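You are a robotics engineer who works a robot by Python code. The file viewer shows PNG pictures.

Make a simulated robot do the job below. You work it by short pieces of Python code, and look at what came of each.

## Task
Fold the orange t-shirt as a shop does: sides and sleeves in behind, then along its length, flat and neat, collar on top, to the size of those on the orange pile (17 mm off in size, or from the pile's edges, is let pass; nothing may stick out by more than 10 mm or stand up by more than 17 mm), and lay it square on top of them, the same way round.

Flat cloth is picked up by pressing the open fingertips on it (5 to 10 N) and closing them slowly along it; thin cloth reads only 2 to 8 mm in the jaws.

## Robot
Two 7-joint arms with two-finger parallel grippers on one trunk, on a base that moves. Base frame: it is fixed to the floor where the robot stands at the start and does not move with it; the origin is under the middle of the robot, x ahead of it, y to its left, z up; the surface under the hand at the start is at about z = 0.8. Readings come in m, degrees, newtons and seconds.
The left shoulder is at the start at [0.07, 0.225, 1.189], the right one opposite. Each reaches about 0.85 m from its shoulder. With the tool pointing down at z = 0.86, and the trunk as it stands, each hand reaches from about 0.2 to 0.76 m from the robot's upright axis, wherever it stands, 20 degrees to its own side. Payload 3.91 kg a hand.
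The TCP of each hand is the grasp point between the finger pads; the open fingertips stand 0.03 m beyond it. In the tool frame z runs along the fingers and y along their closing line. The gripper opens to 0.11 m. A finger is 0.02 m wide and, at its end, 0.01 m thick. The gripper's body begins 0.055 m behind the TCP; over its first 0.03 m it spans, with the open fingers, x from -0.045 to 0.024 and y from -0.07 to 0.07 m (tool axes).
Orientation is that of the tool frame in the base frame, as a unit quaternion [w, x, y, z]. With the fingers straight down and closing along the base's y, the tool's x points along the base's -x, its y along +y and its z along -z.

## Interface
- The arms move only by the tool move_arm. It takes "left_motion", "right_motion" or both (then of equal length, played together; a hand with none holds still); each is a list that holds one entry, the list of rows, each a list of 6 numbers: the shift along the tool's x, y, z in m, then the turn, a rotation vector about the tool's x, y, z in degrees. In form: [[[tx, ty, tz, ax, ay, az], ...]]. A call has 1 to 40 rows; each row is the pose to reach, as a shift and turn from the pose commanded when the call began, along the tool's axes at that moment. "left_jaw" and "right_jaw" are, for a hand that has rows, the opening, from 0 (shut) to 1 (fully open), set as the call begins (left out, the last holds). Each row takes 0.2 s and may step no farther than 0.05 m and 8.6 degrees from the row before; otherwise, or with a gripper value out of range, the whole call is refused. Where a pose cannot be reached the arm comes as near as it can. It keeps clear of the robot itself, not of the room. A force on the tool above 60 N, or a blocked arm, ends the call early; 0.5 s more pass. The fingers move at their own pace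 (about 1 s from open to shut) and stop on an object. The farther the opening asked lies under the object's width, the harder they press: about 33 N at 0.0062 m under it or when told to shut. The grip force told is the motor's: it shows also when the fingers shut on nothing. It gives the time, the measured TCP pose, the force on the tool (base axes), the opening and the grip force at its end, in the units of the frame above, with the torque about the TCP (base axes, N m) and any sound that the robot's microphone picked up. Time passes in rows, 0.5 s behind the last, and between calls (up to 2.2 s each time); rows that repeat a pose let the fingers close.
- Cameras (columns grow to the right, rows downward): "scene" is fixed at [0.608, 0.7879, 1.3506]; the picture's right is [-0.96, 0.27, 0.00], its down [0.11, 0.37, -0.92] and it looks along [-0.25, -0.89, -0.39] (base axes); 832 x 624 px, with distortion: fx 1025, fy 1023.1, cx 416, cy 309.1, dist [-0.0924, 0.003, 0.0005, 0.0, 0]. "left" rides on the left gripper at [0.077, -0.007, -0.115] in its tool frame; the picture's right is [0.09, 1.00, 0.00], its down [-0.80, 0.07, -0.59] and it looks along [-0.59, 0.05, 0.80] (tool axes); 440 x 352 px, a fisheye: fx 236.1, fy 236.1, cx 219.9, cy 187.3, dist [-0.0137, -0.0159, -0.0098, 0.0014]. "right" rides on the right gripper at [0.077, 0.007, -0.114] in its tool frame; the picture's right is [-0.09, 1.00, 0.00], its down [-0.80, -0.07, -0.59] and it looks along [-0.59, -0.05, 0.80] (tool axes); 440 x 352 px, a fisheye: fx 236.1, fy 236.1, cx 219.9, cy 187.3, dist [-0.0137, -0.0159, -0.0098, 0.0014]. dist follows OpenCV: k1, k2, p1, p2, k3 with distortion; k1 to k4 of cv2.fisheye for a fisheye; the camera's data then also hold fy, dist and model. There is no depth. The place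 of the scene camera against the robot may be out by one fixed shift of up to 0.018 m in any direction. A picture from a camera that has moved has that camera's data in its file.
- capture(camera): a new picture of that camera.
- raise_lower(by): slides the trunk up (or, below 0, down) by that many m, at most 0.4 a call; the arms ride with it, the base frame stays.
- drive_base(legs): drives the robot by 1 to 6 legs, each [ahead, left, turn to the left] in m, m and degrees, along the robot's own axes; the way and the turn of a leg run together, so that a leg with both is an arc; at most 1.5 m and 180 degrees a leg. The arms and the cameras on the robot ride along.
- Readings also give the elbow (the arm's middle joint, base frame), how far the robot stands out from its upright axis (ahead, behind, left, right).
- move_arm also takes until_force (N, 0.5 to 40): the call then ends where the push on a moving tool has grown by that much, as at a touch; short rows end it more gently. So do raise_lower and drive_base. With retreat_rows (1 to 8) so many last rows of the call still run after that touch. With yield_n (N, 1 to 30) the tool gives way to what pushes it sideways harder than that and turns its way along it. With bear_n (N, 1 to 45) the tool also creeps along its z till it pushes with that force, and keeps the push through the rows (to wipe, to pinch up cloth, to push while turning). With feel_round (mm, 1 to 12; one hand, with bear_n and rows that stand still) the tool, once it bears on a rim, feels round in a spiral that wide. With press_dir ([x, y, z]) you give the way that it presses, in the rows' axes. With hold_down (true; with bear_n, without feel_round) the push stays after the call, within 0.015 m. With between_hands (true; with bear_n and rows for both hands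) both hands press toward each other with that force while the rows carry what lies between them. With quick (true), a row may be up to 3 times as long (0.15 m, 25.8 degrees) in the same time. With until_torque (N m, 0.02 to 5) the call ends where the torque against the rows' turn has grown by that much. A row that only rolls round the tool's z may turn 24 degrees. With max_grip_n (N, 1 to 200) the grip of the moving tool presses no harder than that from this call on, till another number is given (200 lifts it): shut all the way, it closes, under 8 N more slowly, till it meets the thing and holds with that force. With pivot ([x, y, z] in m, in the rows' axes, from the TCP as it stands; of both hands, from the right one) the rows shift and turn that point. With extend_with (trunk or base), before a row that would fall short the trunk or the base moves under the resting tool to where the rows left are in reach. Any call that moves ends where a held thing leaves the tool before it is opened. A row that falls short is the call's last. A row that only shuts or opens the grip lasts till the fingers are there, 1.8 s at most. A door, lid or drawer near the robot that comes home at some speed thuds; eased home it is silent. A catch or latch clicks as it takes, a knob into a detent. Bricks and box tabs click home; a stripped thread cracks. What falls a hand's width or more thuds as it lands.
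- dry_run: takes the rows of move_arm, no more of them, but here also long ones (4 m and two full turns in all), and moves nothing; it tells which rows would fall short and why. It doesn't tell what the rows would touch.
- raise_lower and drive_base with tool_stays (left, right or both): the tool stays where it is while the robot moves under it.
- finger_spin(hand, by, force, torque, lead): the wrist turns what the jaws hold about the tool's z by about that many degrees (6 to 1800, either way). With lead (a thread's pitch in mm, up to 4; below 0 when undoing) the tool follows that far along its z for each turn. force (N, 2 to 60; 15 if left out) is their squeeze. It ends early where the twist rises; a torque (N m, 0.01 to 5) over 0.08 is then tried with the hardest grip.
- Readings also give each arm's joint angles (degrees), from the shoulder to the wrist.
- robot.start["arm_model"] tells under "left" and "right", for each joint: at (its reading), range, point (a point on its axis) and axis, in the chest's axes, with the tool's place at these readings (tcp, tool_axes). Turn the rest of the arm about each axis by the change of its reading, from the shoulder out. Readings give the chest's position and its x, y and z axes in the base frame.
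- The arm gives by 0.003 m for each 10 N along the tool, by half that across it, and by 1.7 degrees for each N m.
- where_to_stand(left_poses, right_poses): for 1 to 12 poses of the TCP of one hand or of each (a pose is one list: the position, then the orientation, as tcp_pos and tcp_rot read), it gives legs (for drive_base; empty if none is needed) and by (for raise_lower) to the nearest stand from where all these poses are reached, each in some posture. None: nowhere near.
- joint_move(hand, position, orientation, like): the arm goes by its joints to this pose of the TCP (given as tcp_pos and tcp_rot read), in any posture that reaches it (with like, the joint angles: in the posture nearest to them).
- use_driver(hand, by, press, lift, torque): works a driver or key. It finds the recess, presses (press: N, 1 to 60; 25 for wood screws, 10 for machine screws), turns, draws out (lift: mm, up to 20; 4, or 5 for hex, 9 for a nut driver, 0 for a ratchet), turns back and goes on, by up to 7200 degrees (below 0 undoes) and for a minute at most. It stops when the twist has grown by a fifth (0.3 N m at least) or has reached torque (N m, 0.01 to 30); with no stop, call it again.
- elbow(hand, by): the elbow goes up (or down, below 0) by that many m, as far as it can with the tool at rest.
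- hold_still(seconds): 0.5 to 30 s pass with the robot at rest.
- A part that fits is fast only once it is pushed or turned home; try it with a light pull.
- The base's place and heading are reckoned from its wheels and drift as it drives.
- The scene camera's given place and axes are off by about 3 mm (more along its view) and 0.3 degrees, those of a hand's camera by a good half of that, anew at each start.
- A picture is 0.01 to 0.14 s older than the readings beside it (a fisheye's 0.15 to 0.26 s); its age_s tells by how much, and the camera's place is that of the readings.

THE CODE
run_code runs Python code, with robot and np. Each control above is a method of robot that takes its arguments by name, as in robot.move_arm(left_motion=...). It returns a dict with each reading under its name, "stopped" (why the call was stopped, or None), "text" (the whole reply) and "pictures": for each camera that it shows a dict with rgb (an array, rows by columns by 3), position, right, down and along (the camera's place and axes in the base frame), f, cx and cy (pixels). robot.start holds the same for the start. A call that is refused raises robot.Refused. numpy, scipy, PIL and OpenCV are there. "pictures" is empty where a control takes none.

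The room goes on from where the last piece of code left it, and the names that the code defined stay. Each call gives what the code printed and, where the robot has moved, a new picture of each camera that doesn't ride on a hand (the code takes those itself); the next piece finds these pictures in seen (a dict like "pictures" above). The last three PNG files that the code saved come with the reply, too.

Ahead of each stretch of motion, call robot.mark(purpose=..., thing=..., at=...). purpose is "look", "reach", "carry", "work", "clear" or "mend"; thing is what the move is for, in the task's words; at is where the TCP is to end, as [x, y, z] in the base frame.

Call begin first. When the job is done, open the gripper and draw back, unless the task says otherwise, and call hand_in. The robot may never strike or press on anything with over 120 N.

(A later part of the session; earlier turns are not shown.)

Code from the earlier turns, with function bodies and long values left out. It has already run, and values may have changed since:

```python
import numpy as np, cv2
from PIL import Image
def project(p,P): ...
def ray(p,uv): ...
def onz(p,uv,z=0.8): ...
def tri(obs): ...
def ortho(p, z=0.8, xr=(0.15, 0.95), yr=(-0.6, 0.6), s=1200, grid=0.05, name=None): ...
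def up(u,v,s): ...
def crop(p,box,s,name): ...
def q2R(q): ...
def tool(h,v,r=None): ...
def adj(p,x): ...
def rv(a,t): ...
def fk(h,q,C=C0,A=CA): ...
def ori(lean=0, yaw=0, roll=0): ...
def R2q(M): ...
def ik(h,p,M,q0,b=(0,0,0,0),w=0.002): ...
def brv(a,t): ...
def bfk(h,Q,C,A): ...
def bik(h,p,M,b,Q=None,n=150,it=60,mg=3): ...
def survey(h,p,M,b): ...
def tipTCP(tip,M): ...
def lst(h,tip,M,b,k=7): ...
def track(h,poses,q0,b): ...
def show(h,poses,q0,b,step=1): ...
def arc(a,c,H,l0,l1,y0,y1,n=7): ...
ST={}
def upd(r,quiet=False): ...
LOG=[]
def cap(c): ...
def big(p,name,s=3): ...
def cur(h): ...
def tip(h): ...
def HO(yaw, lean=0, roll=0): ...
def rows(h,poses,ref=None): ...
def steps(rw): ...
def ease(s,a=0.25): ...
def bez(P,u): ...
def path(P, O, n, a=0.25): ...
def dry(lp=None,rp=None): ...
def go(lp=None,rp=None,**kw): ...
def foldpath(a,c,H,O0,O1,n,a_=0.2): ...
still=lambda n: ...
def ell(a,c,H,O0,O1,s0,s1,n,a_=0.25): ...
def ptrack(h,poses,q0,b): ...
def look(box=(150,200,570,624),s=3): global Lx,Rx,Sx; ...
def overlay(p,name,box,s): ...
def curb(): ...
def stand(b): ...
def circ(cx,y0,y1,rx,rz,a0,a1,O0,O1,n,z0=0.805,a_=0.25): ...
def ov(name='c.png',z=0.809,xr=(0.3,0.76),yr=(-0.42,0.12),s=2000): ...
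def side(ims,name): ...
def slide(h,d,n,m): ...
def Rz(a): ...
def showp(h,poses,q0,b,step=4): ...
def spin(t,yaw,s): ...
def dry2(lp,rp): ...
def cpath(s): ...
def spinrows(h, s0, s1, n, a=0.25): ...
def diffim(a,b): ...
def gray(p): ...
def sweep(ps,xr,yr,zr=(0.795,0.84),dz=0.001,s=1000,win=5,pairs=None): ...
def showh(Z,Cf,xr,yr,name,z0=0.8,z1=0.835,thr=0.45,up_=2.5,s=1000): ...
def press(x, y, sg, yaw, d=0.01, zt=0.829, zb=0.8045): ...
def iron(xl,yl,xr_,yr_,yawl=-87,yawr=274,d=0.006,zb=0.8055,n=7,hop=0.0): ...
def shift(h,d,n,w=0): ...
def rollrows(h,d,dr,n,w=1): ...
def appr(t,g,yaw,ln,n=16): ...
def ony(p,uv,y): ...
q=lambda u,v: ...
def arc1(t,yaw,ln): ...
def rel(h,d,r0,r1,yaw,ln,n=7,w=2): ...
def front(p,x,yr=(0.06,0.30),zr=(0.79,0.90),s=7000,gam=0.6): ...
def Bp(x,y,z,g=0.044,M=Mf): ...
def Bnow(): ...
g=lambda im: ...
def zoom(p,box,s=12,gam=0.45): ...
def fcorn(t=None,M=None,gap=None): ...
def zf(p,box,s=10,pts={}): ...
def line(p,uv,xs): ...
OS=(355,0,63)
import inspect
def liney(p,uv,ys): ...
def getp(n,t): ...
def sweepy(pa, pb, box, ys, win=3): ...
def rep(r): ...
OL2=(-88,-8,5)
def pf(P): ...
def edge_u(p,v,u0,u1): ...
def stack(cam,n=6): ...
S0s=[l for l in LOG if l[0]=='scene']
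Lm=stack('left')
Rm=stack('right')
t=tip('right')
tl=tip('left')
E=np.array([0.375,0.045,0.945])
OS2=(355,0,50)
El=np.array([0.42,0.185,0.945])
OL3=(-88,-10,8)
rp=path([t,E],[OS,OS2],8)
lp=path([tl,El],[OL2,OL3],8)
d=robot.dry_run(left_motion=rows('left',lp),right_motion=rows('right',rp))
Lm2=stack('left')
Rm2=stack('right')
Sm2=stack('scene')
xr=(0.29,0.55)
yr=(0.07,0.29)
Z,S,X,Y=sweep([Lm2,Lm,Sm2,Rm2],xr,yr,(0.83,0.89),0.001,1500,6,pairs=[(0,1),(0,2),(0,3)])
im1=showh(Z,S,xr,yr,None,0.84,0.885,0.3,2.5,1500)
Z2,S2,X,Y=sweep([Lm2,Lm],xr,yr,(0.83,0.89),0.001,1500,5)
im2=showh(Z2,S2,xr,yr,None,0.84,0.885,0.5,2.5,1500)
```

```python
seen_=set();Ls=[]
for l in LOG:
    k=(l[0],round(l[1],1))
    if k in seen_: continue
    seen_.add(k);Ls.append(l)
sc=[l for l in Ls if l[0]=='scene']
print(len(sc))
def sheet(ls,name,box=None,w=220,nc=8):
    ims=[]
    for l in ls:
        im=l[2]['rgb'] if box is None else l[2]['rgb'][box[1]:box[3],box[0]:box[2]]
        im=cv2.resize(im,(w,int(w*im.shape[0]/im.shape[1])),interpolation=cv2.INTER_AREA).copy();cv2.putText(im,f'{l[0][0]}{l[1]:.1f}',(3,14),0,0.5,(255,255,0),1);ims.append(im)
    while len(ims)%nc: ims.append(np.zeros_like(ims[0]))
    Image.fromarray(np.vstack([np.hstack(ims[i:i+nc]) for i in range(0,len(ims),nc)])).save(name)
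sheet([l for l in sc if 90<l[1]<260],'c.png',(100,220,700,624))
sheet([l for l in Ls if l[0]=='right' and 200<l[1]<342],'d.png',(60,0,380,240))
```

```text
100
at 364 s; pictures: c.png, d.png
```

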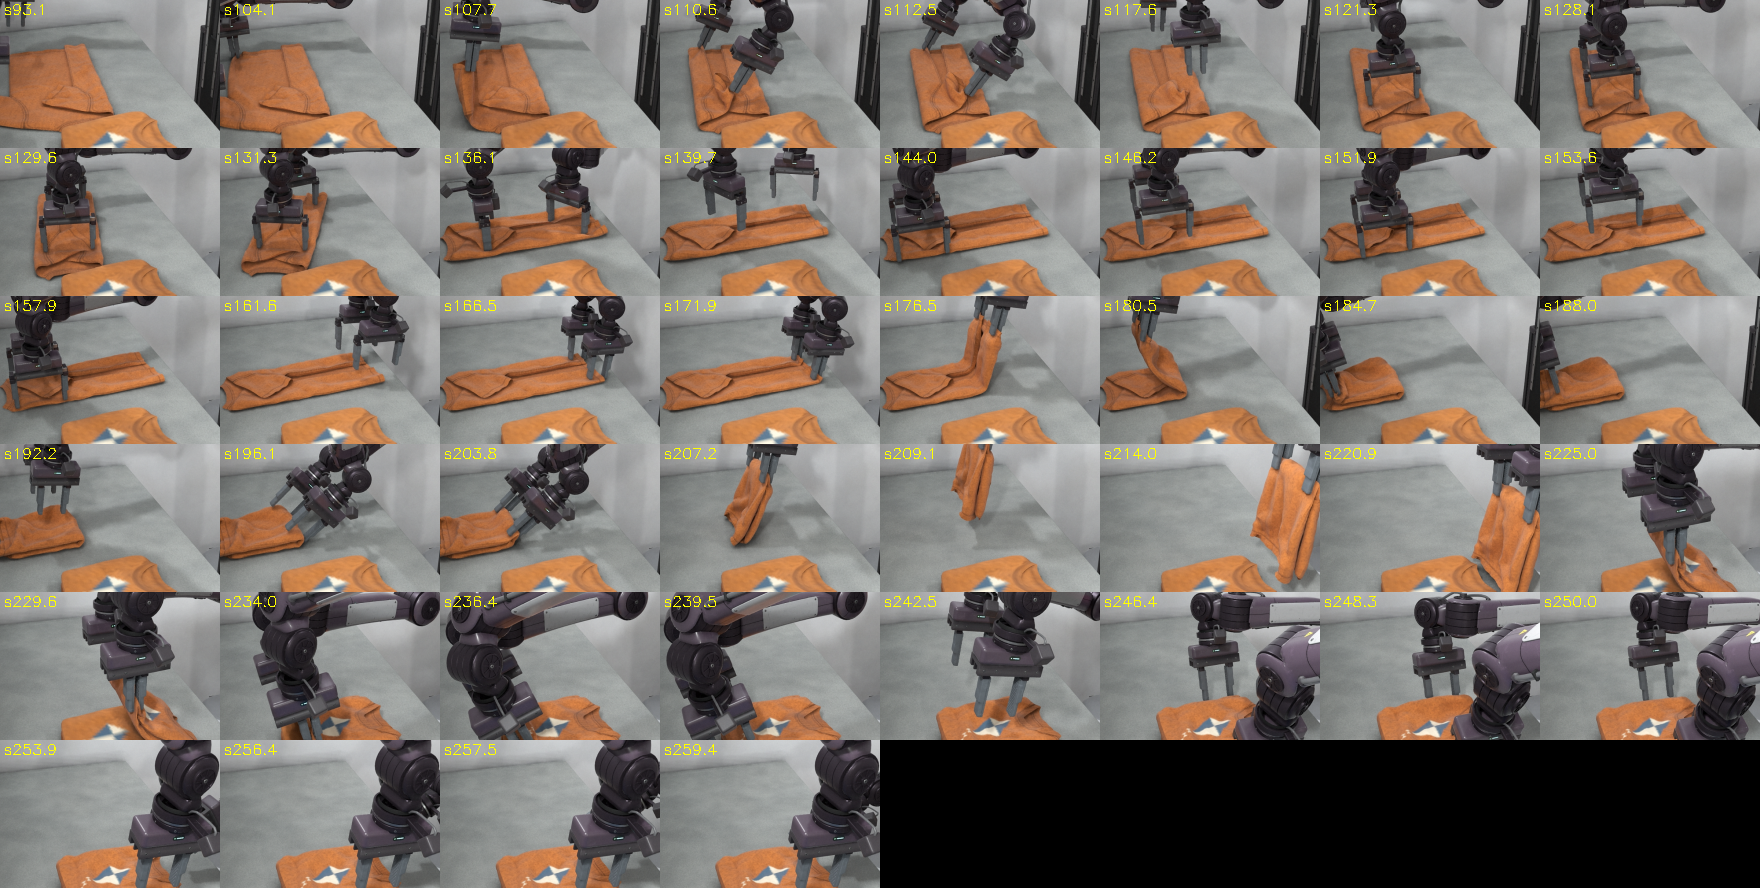

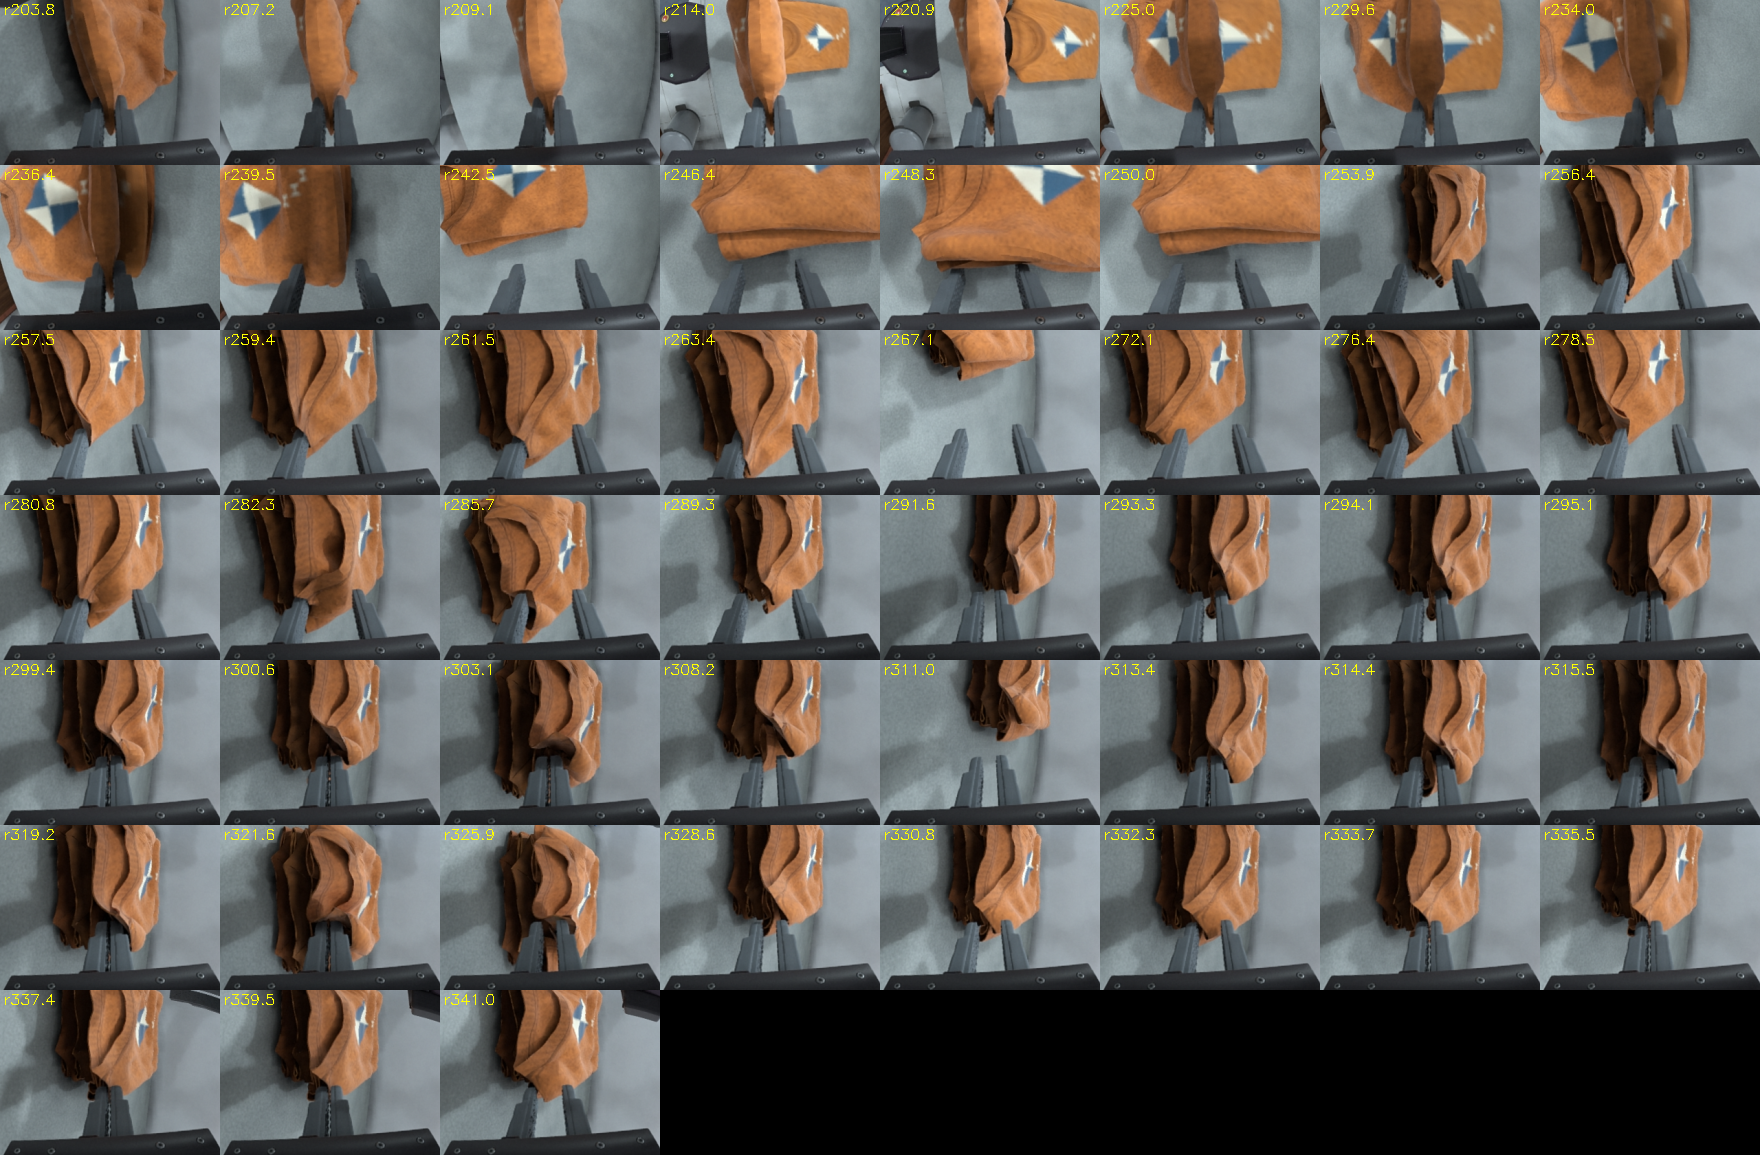

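```python
print([(l[0][0],round(l[1],1)) for l in Ls if 135<l[1]<175])
def gg(im,gam=0.6): return np.clip((im/255.)**gam*280,0,255).astype(np.uint8)
a=getp('scene',157.9);b=getp('scene',161.6)
Image.fromarray(gg(np.hstack([ortho(p,0.81,(0.15,0.50),(-0.30,0.0),2800,0.02) for p in (a,b)]),0.8)).save('c.png')
Image.fromarray(np.vstack([front(getp('right',t),0.333,(0.06,0.30),(0.80,0.88),7000,0.45) for t in (321.6,328.6,291.6)])).save('d.png')
```

```text
[('l', 136.1), ('r', 136.1), ('s', 136.1), ('l', 139.7), ('r', 139.7), ('s', 139.7), ('l', 144.0), ('r', 144.0), ('s', 144.0), ('l', 146.2), ('r', 146.2), ('s', 146.2), ('l', 151.9), ('r', 151.9), ('s', 151.9), ('l', 153.6), ('r', 153.6), ('s', 153.6), ('l', 157.9), ('r', 157.9), ('s', 157.9), ('l', 161.6), ('r', 161.6), ('s', 161.6), ('l', 166.5), ('r', 166.5), ('s', 166.5), ('l', 171.9), ('r', 171.9), ('s', 171.9)]
at 364 s; pictures: c.png, d.png
```

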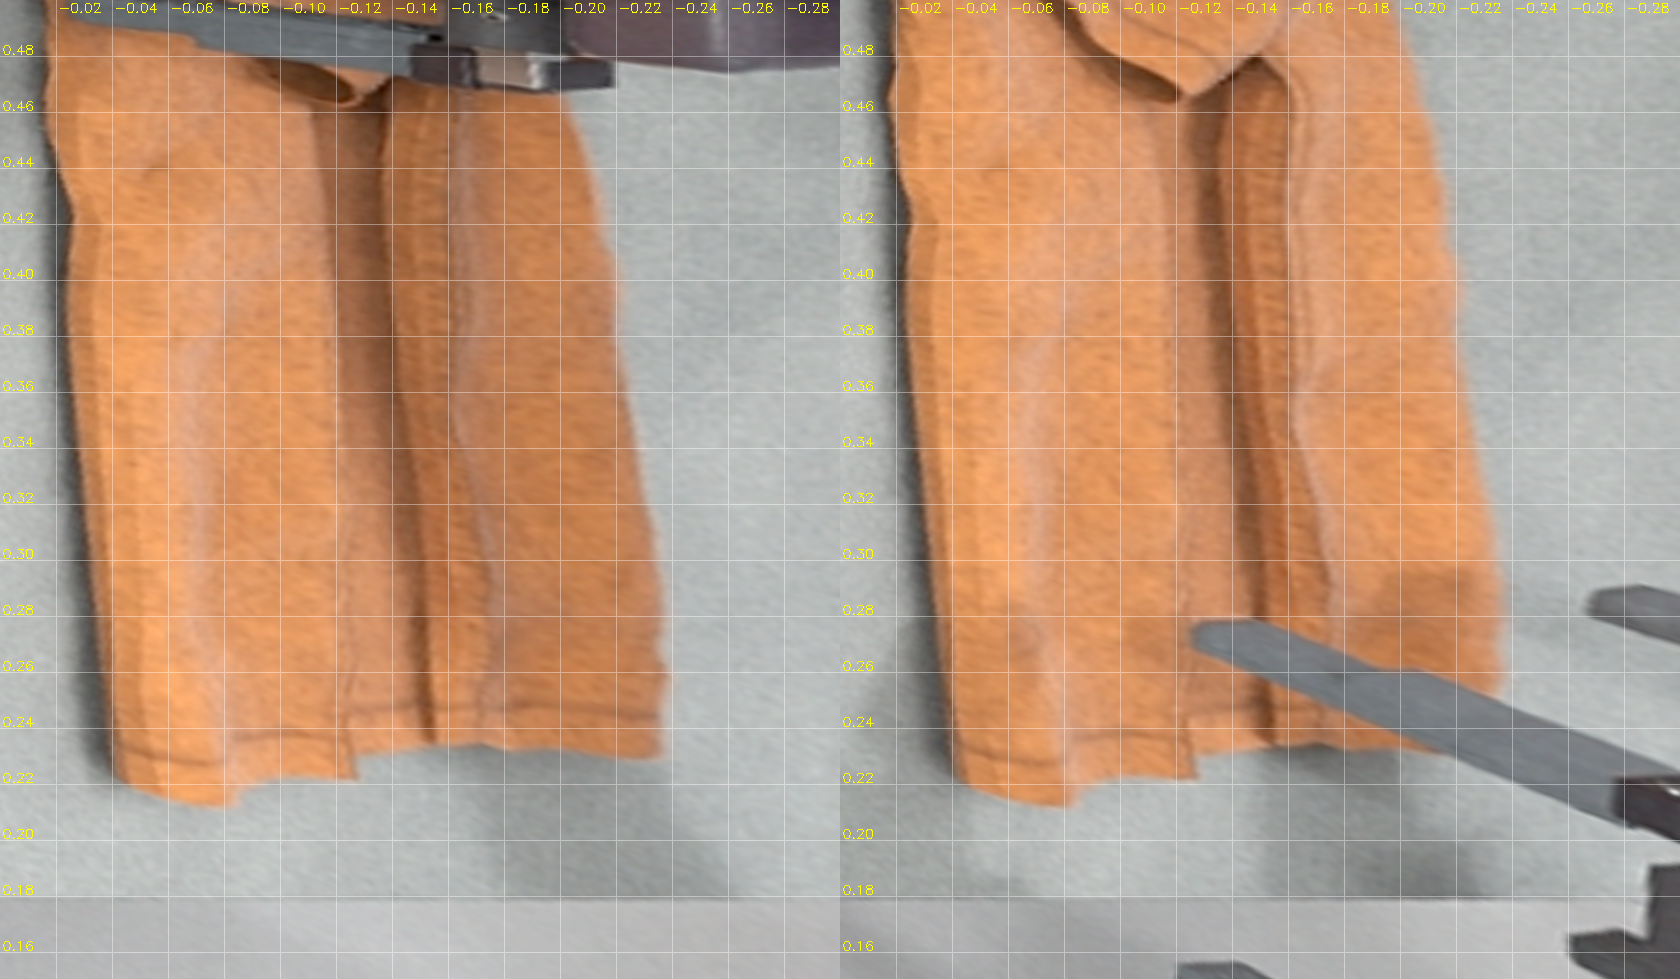

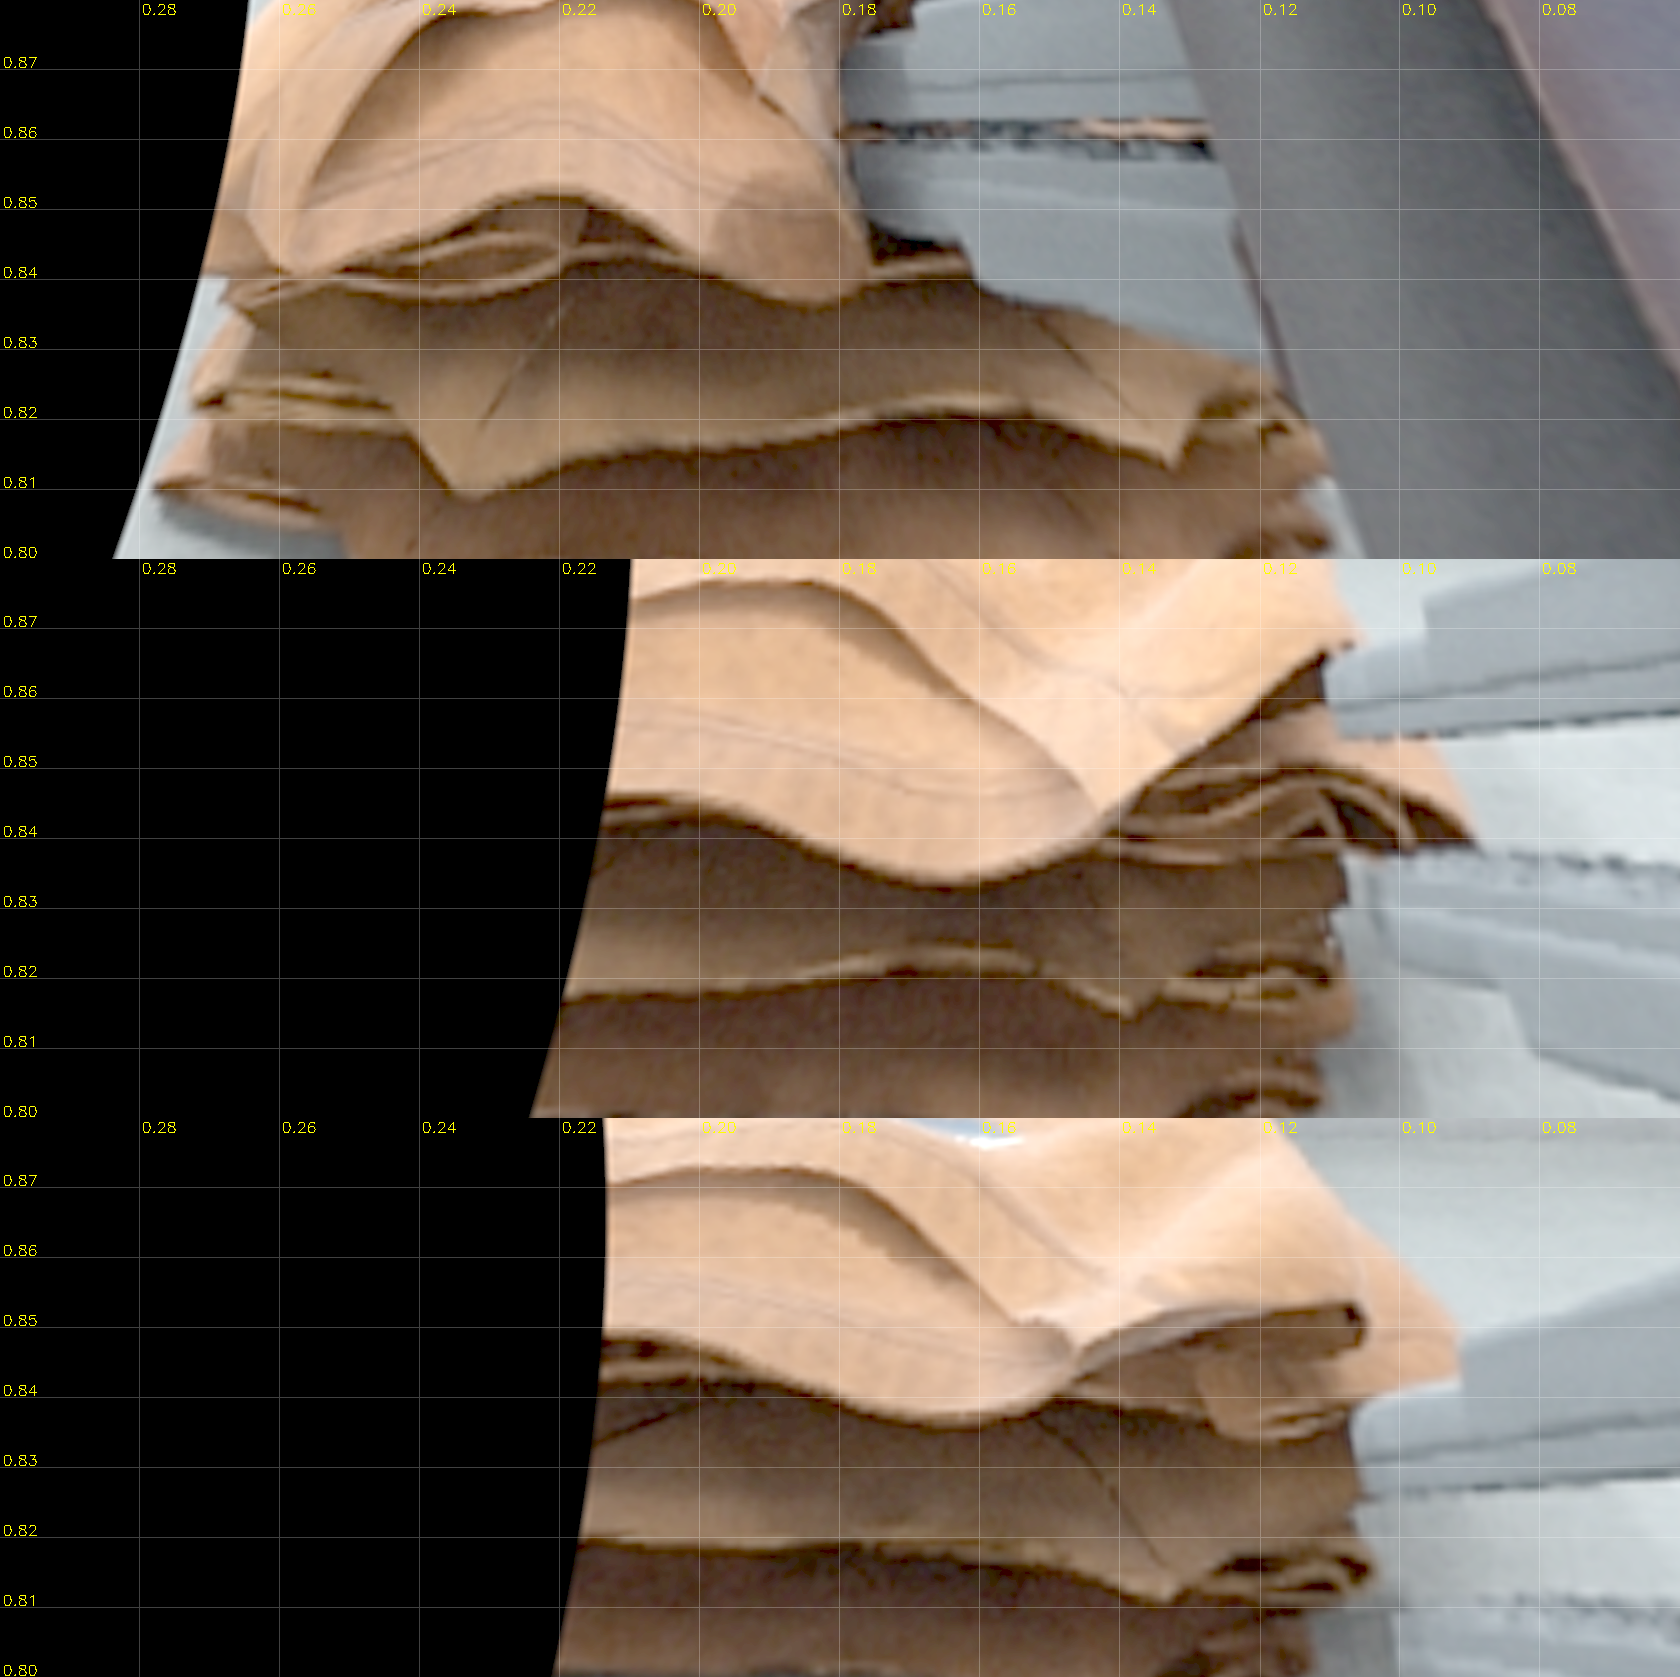

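```python
def rot(im): return np.ascontiguousarray(np.rot90(im))
ims=[]
for t in (321.6,325.9,303.1,285.7):
    p=getp('right',t);print(t,p['position'].round(3))
    ims.append(front(p,0.328,(0.15,0.29),(0.815,0.875),6000,0.45))
Image.fromarray(np.vstack([np.hstack(ims[:2]),np.hstack(ims[2:])])).save('c.png')
Image.fromarray(np.hstack([zoom(getp('scene',t),b,3) for t,b in ((207.2,(330,280,530,540)),(214.0,(500,280,700,540)))]+[zoom(getp('scene',209.1),(250,220,450,480),3)])).save('d.png')
Image.fromarray(np.hstack([zoom(getp('scene',t),(60,360,400,560),2) for t in (188.0,192.2)])).save('e.png')
```

```text
321.6 [0.208 0.207 0.927]
325.9 [0.19  0.209 0.932]
303.1 [0.207 0.189 0.923]
285.7 [0.219 0.23  0.966]
at 364 s; pictures: c.png, d.png, e.png
```

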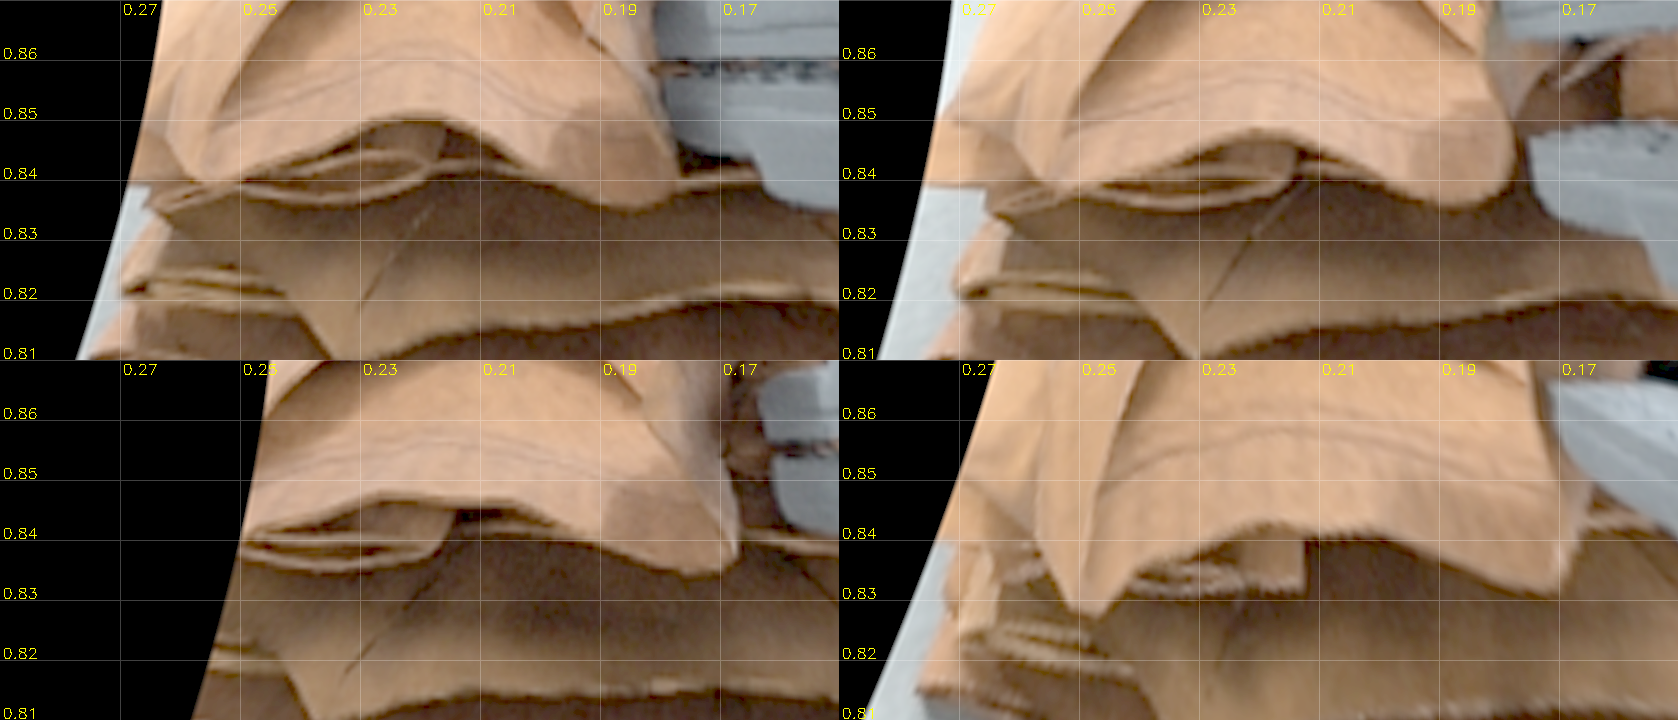

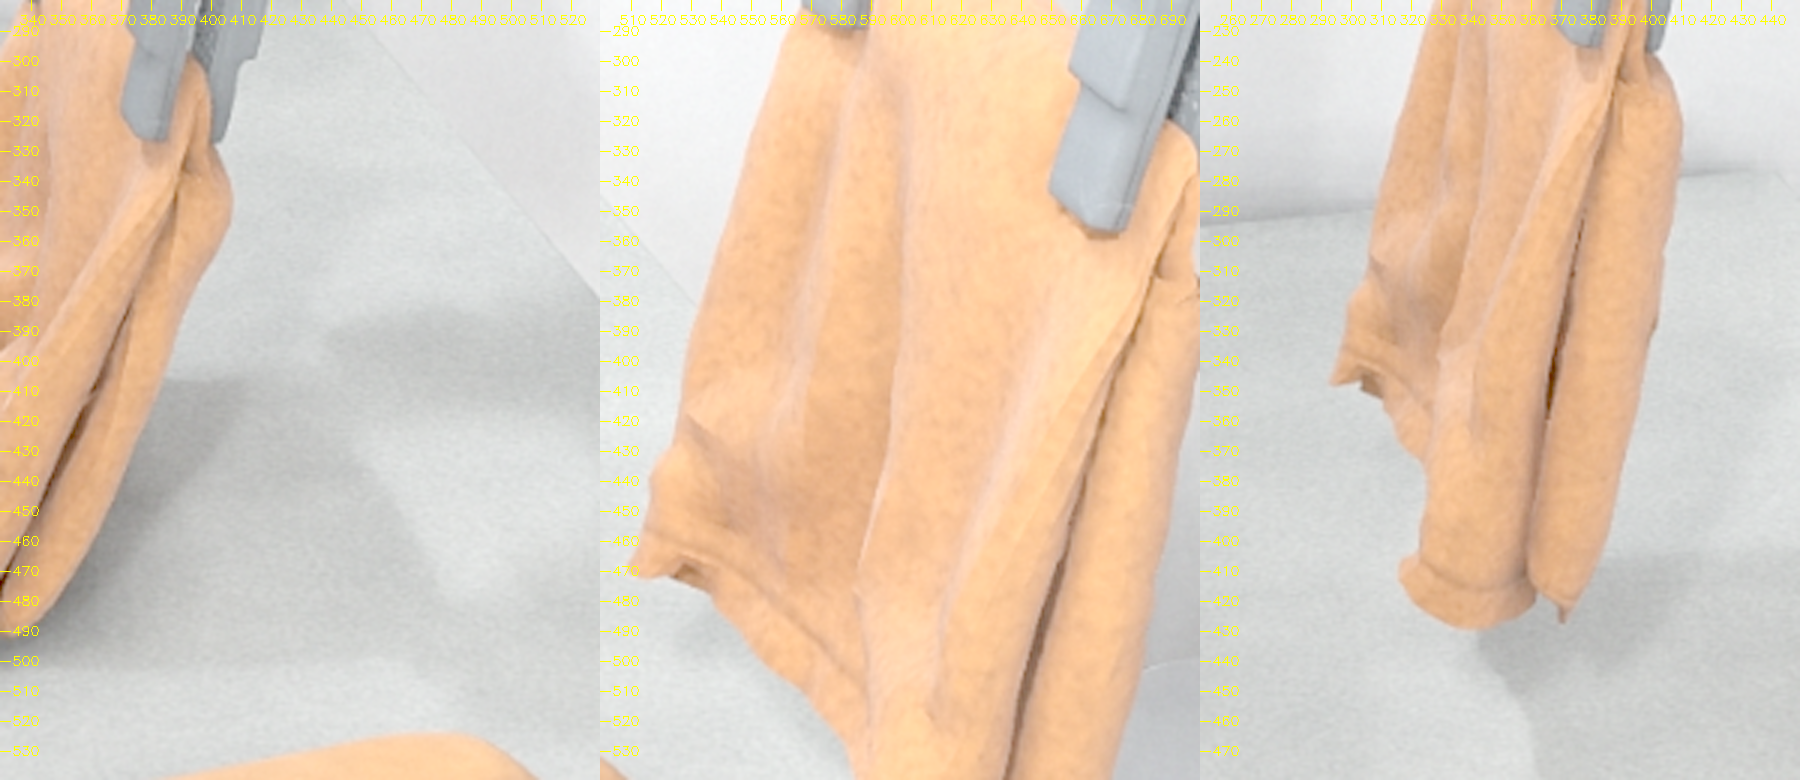

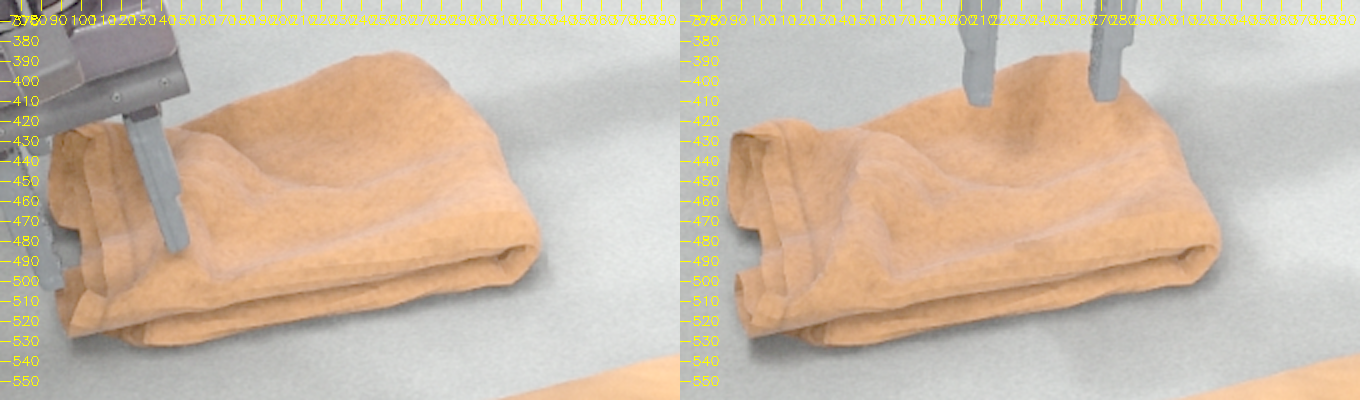

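```python
p=robot.start['pictures']['scene'] if 'pictures' in robot.start else robot.start['scene']
q=dict(getp('scene',S0s[0][1]));q['rgb']=p['rgb']
Image.fromarray(gg(ortho(q,0.803,(0.2,0.8),(-0.45,0.30),2000,0.02),0.8)).save('c.png')
ims=[]
for t in (253.9,289.3,311.0,341.0,280.8,267.1):
    p=getp('right',t);print(t,p['position'].round(3))
    ims.append(front(p,0.335,(0.075,0.225),(0.815,0.875),5800,0.45))
Image.fromarray(np.vstack([np.hstack(ims[:2]),np.hstack(ims[2:4]),np.hstack(ims[4:])])).save('d.png')
```

```text
253.9 [0.152 0.219 0.945]
289.3 [0.174 0.202 0.948]
311.0 [0.164 0.108 0.917]
341.0 [0.194 0.138 0.934]
280.8 [0.23  0.187 0.935]
267.1 [0.196 0.099 0.962]
at 364 s; pictures: c.png, d.png
```

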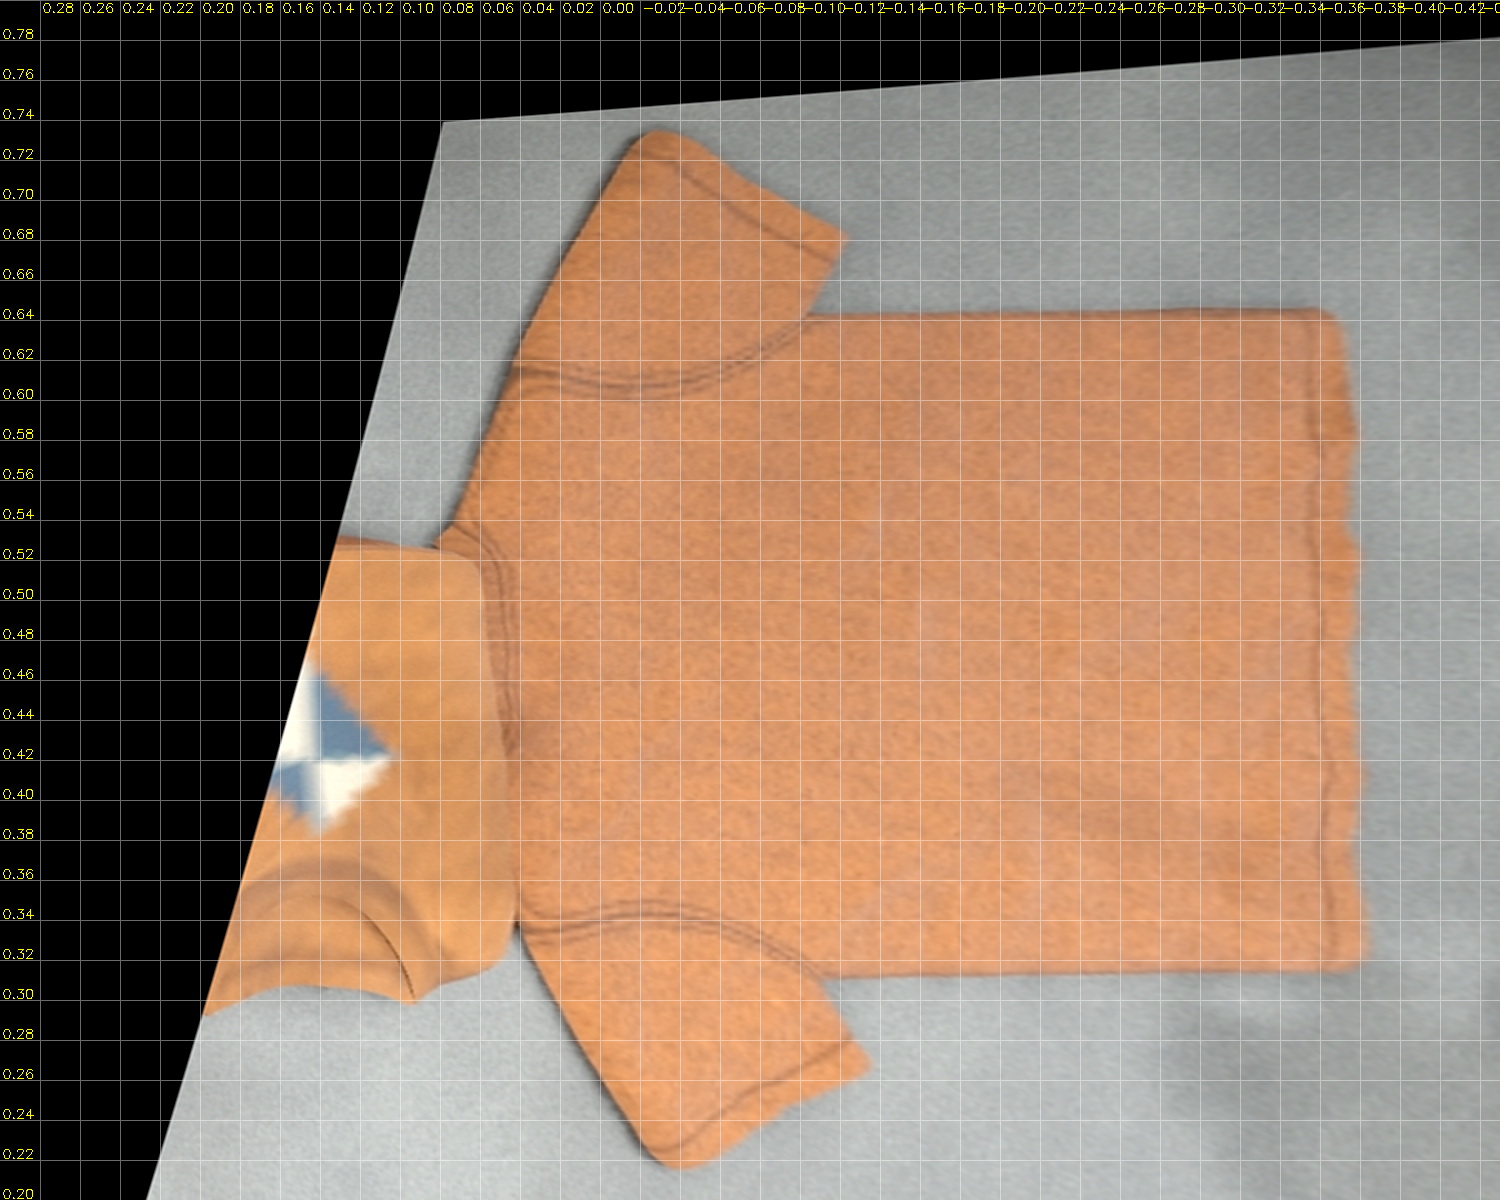

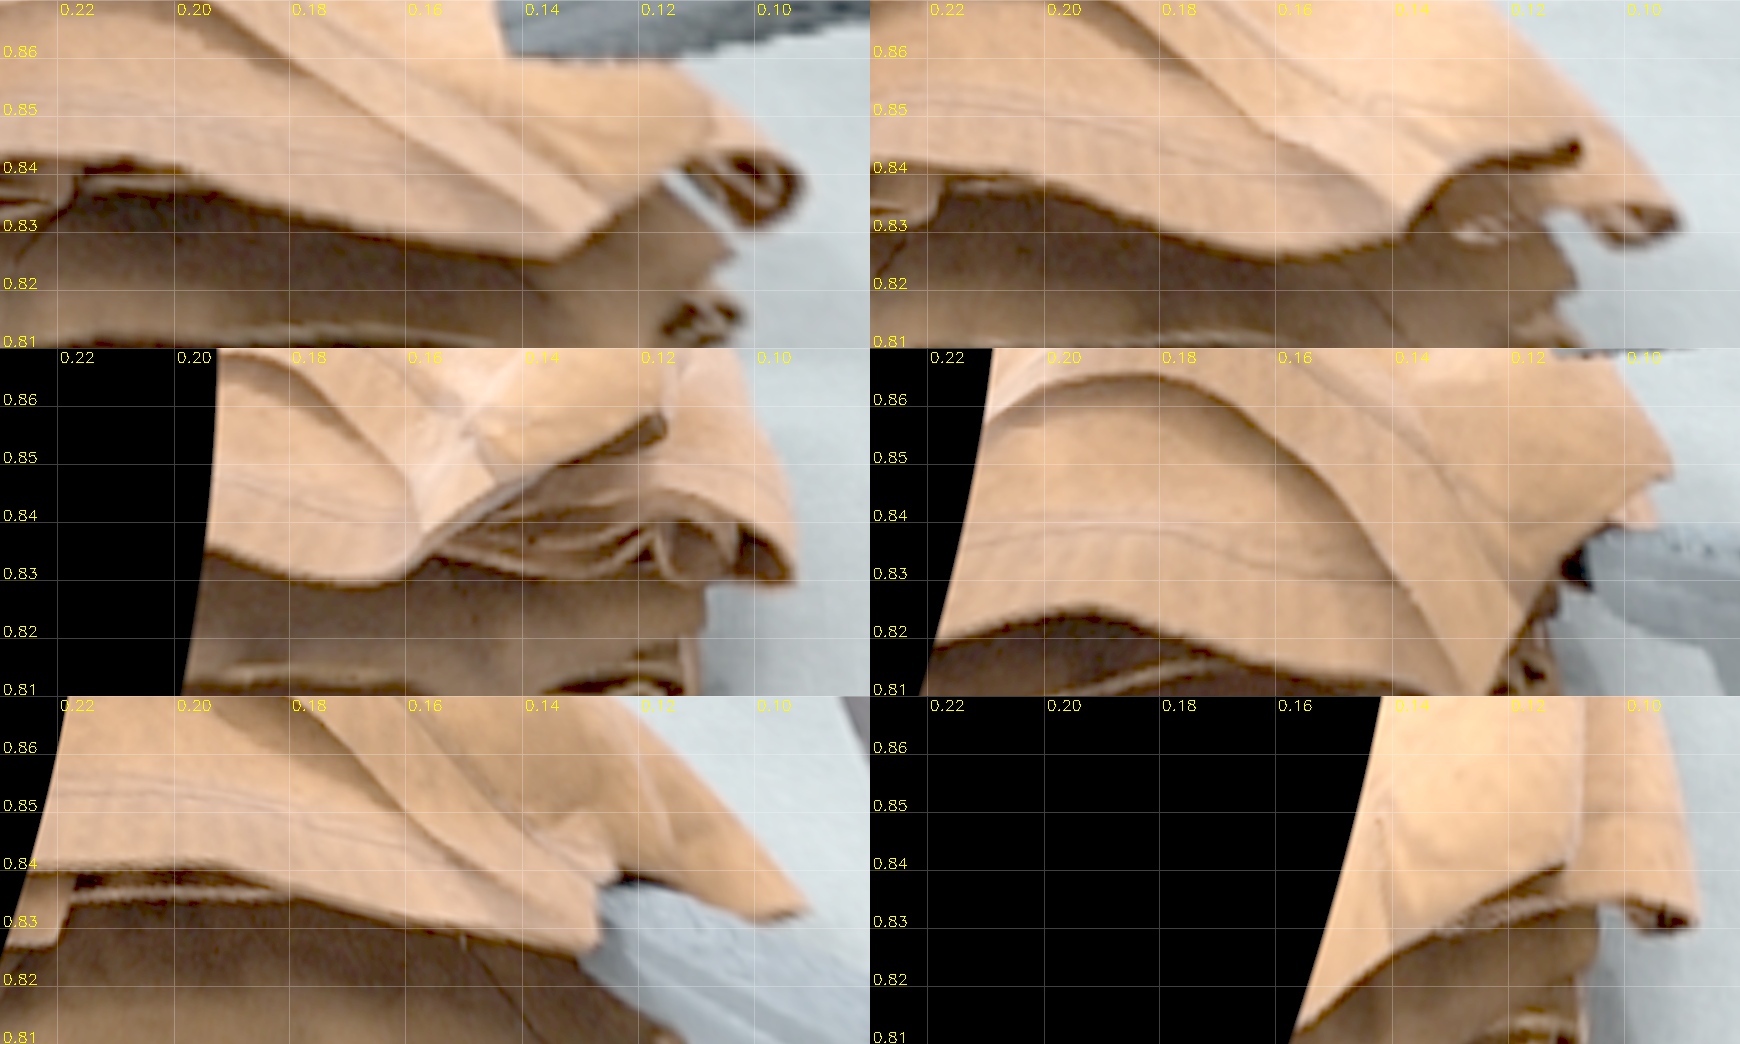

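```python
def onx(p,x,y,z):  # pixel of a point read off a front() picture
    return project(p,np.array([[x-0.06*(y-0.186),y,z]]))[0]
obs=[(getp('right',321.6),onx(getp('right',321.6),0.328,0.2185,0.8415)),(getp('right',325.9),onx(getp('right',325.9),0.328,0.2165,0.8385)),(getp('right',303.1),onx(getp('right',303.1),0.328,0.218,0.838)),(getp('right',285.7),onx(getp('right',285.7),0.328,0.213,0.8315)),(getp('right',253.9),onx(getp('right',253.9),0.335,0.2175,0.835)),(getp('right',289.3),onx(getp('right',289.3),0.335,0.219,0.8325))]
print('seam corner',tri(obs))
Image.fromarray(np.hstack([zoom(Rm,(240,10,340,210),5),zoom(Rm2,(240,10,340,210),5)])).save('c.png')
am=robot.start['arm_model']['left']
print({k:(v if k!='joints' else None) for k,v in am.items()} if isinstance(am,dict) else am)
print(ST['robot x, y, heading'],ST['chest position'],ST['trunk travel left (down, up)'])
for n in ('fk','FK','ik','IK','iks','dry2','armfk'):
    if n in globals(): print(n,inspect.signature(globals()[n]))
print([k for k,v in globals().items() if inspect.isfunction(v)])
```

```text
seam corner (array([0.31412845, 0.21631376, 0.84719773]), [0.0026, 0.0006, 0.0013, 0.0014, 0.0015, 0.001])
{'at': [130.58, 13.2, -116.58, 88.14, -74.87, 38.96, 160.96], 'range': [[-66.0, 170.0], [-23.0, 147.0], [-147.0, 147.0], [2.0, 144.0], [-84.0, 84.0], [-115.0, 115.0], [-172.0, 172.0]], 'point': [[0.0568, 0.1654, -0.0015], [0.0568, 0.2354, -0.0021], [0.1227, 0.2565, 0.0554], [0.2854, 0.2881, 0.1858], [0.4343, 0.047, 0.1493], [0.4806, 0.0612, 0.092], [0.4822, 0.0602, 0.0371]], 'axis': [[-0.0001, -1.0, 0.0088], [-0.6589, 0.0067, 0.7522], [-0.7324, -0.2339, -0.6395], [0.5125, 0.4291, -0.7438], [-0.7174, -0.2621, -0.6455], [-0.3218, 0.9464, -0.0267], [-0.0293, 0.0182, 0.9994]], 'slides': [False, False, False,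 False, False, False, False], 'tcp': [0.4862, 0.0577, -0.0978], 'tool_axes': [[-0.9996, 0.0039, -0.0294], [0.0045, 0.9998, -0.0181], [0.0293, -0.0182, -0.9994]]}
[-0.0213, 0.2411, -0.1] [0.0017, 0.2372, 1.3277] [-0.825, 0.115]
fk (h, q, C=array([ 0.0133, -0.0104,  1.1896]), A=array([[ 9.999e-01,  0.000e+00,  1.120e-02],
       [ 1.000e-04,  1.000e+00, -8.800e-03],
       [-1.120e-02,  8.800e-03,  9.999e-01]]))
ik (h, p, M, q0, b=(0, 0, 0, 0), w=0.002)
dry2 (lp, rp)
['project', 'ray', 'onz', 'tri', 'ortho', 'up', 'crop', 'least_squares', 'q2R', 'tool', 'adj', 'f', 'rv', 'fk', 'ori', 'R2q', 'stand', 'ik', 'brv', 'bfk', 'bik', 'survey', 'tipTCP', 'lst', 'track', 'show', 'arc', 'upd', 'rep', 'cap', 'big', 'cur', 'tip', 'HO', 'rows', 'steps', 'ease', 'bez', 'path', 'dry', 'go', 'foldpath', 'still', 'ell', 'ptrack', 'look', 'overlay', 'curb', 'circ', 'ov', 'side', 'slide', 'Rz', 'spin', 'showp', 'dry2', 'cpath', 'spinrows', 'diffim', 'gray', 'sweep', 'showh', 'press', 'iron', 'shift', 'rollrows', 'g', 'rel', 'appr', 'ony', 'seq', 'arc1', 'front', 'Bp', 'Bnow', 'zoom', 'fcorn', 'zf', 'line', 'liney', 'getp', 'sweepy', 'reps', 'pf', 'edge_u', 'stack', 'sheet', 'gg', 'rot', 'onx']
at 364 s; pictures: c.png
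```

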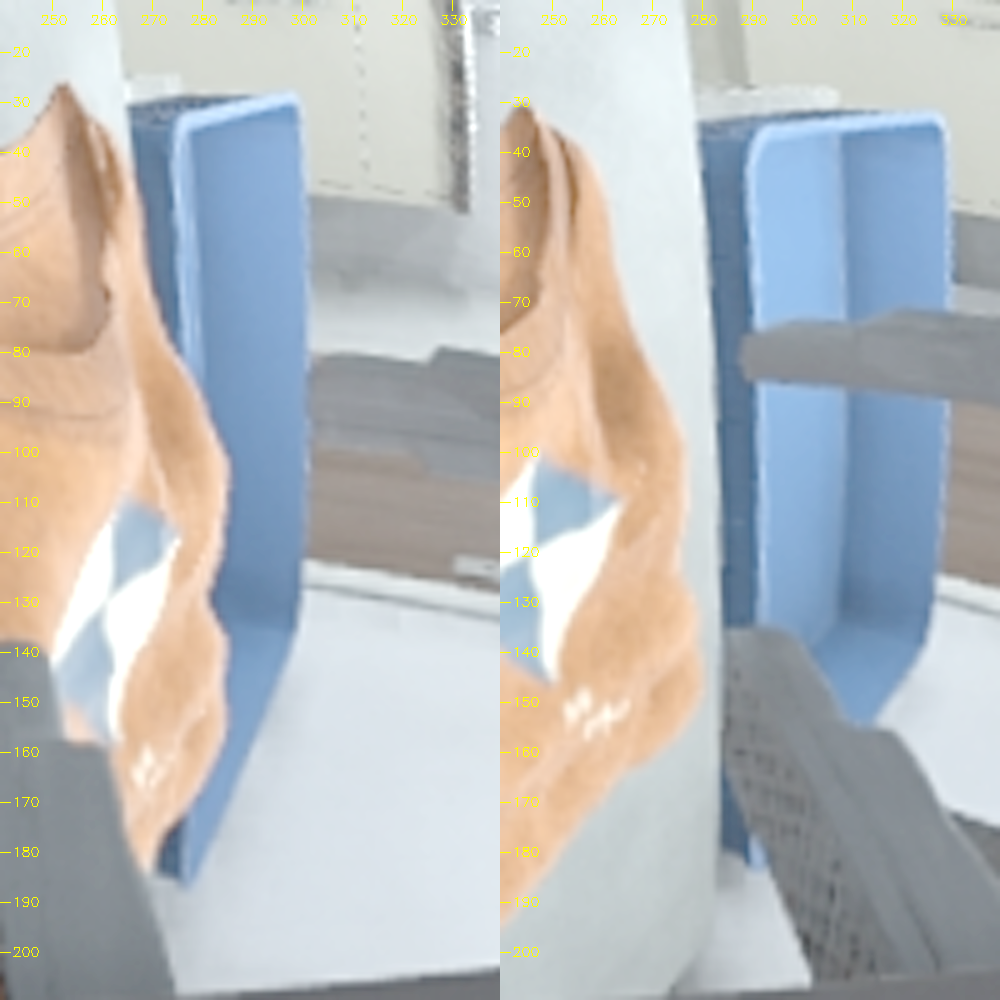

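```python
print('crate near-front',tri([(Rm,(275,35)),(Rm2,(290,37))]),'far-front',tri([(Rm,(299,29)),(Rm2,(328,34))]),'near-back',tri([(Rm,(277,187)),(Rm2,(291,185))]))
```

```text
crate near-front (array([0.33268069, 0.45680386, 0.81509871]), [0.0001, 0.0001]) far-front (array([0.33484087, 0.78470253, 0.81574452]), [0.0021, 0.0021]) near-back (array([0.77148311, 0.47056391, 0.80963422]), [0.0031, 0.0031])
at 364 s; pictures: none, as the robot has not moved
```

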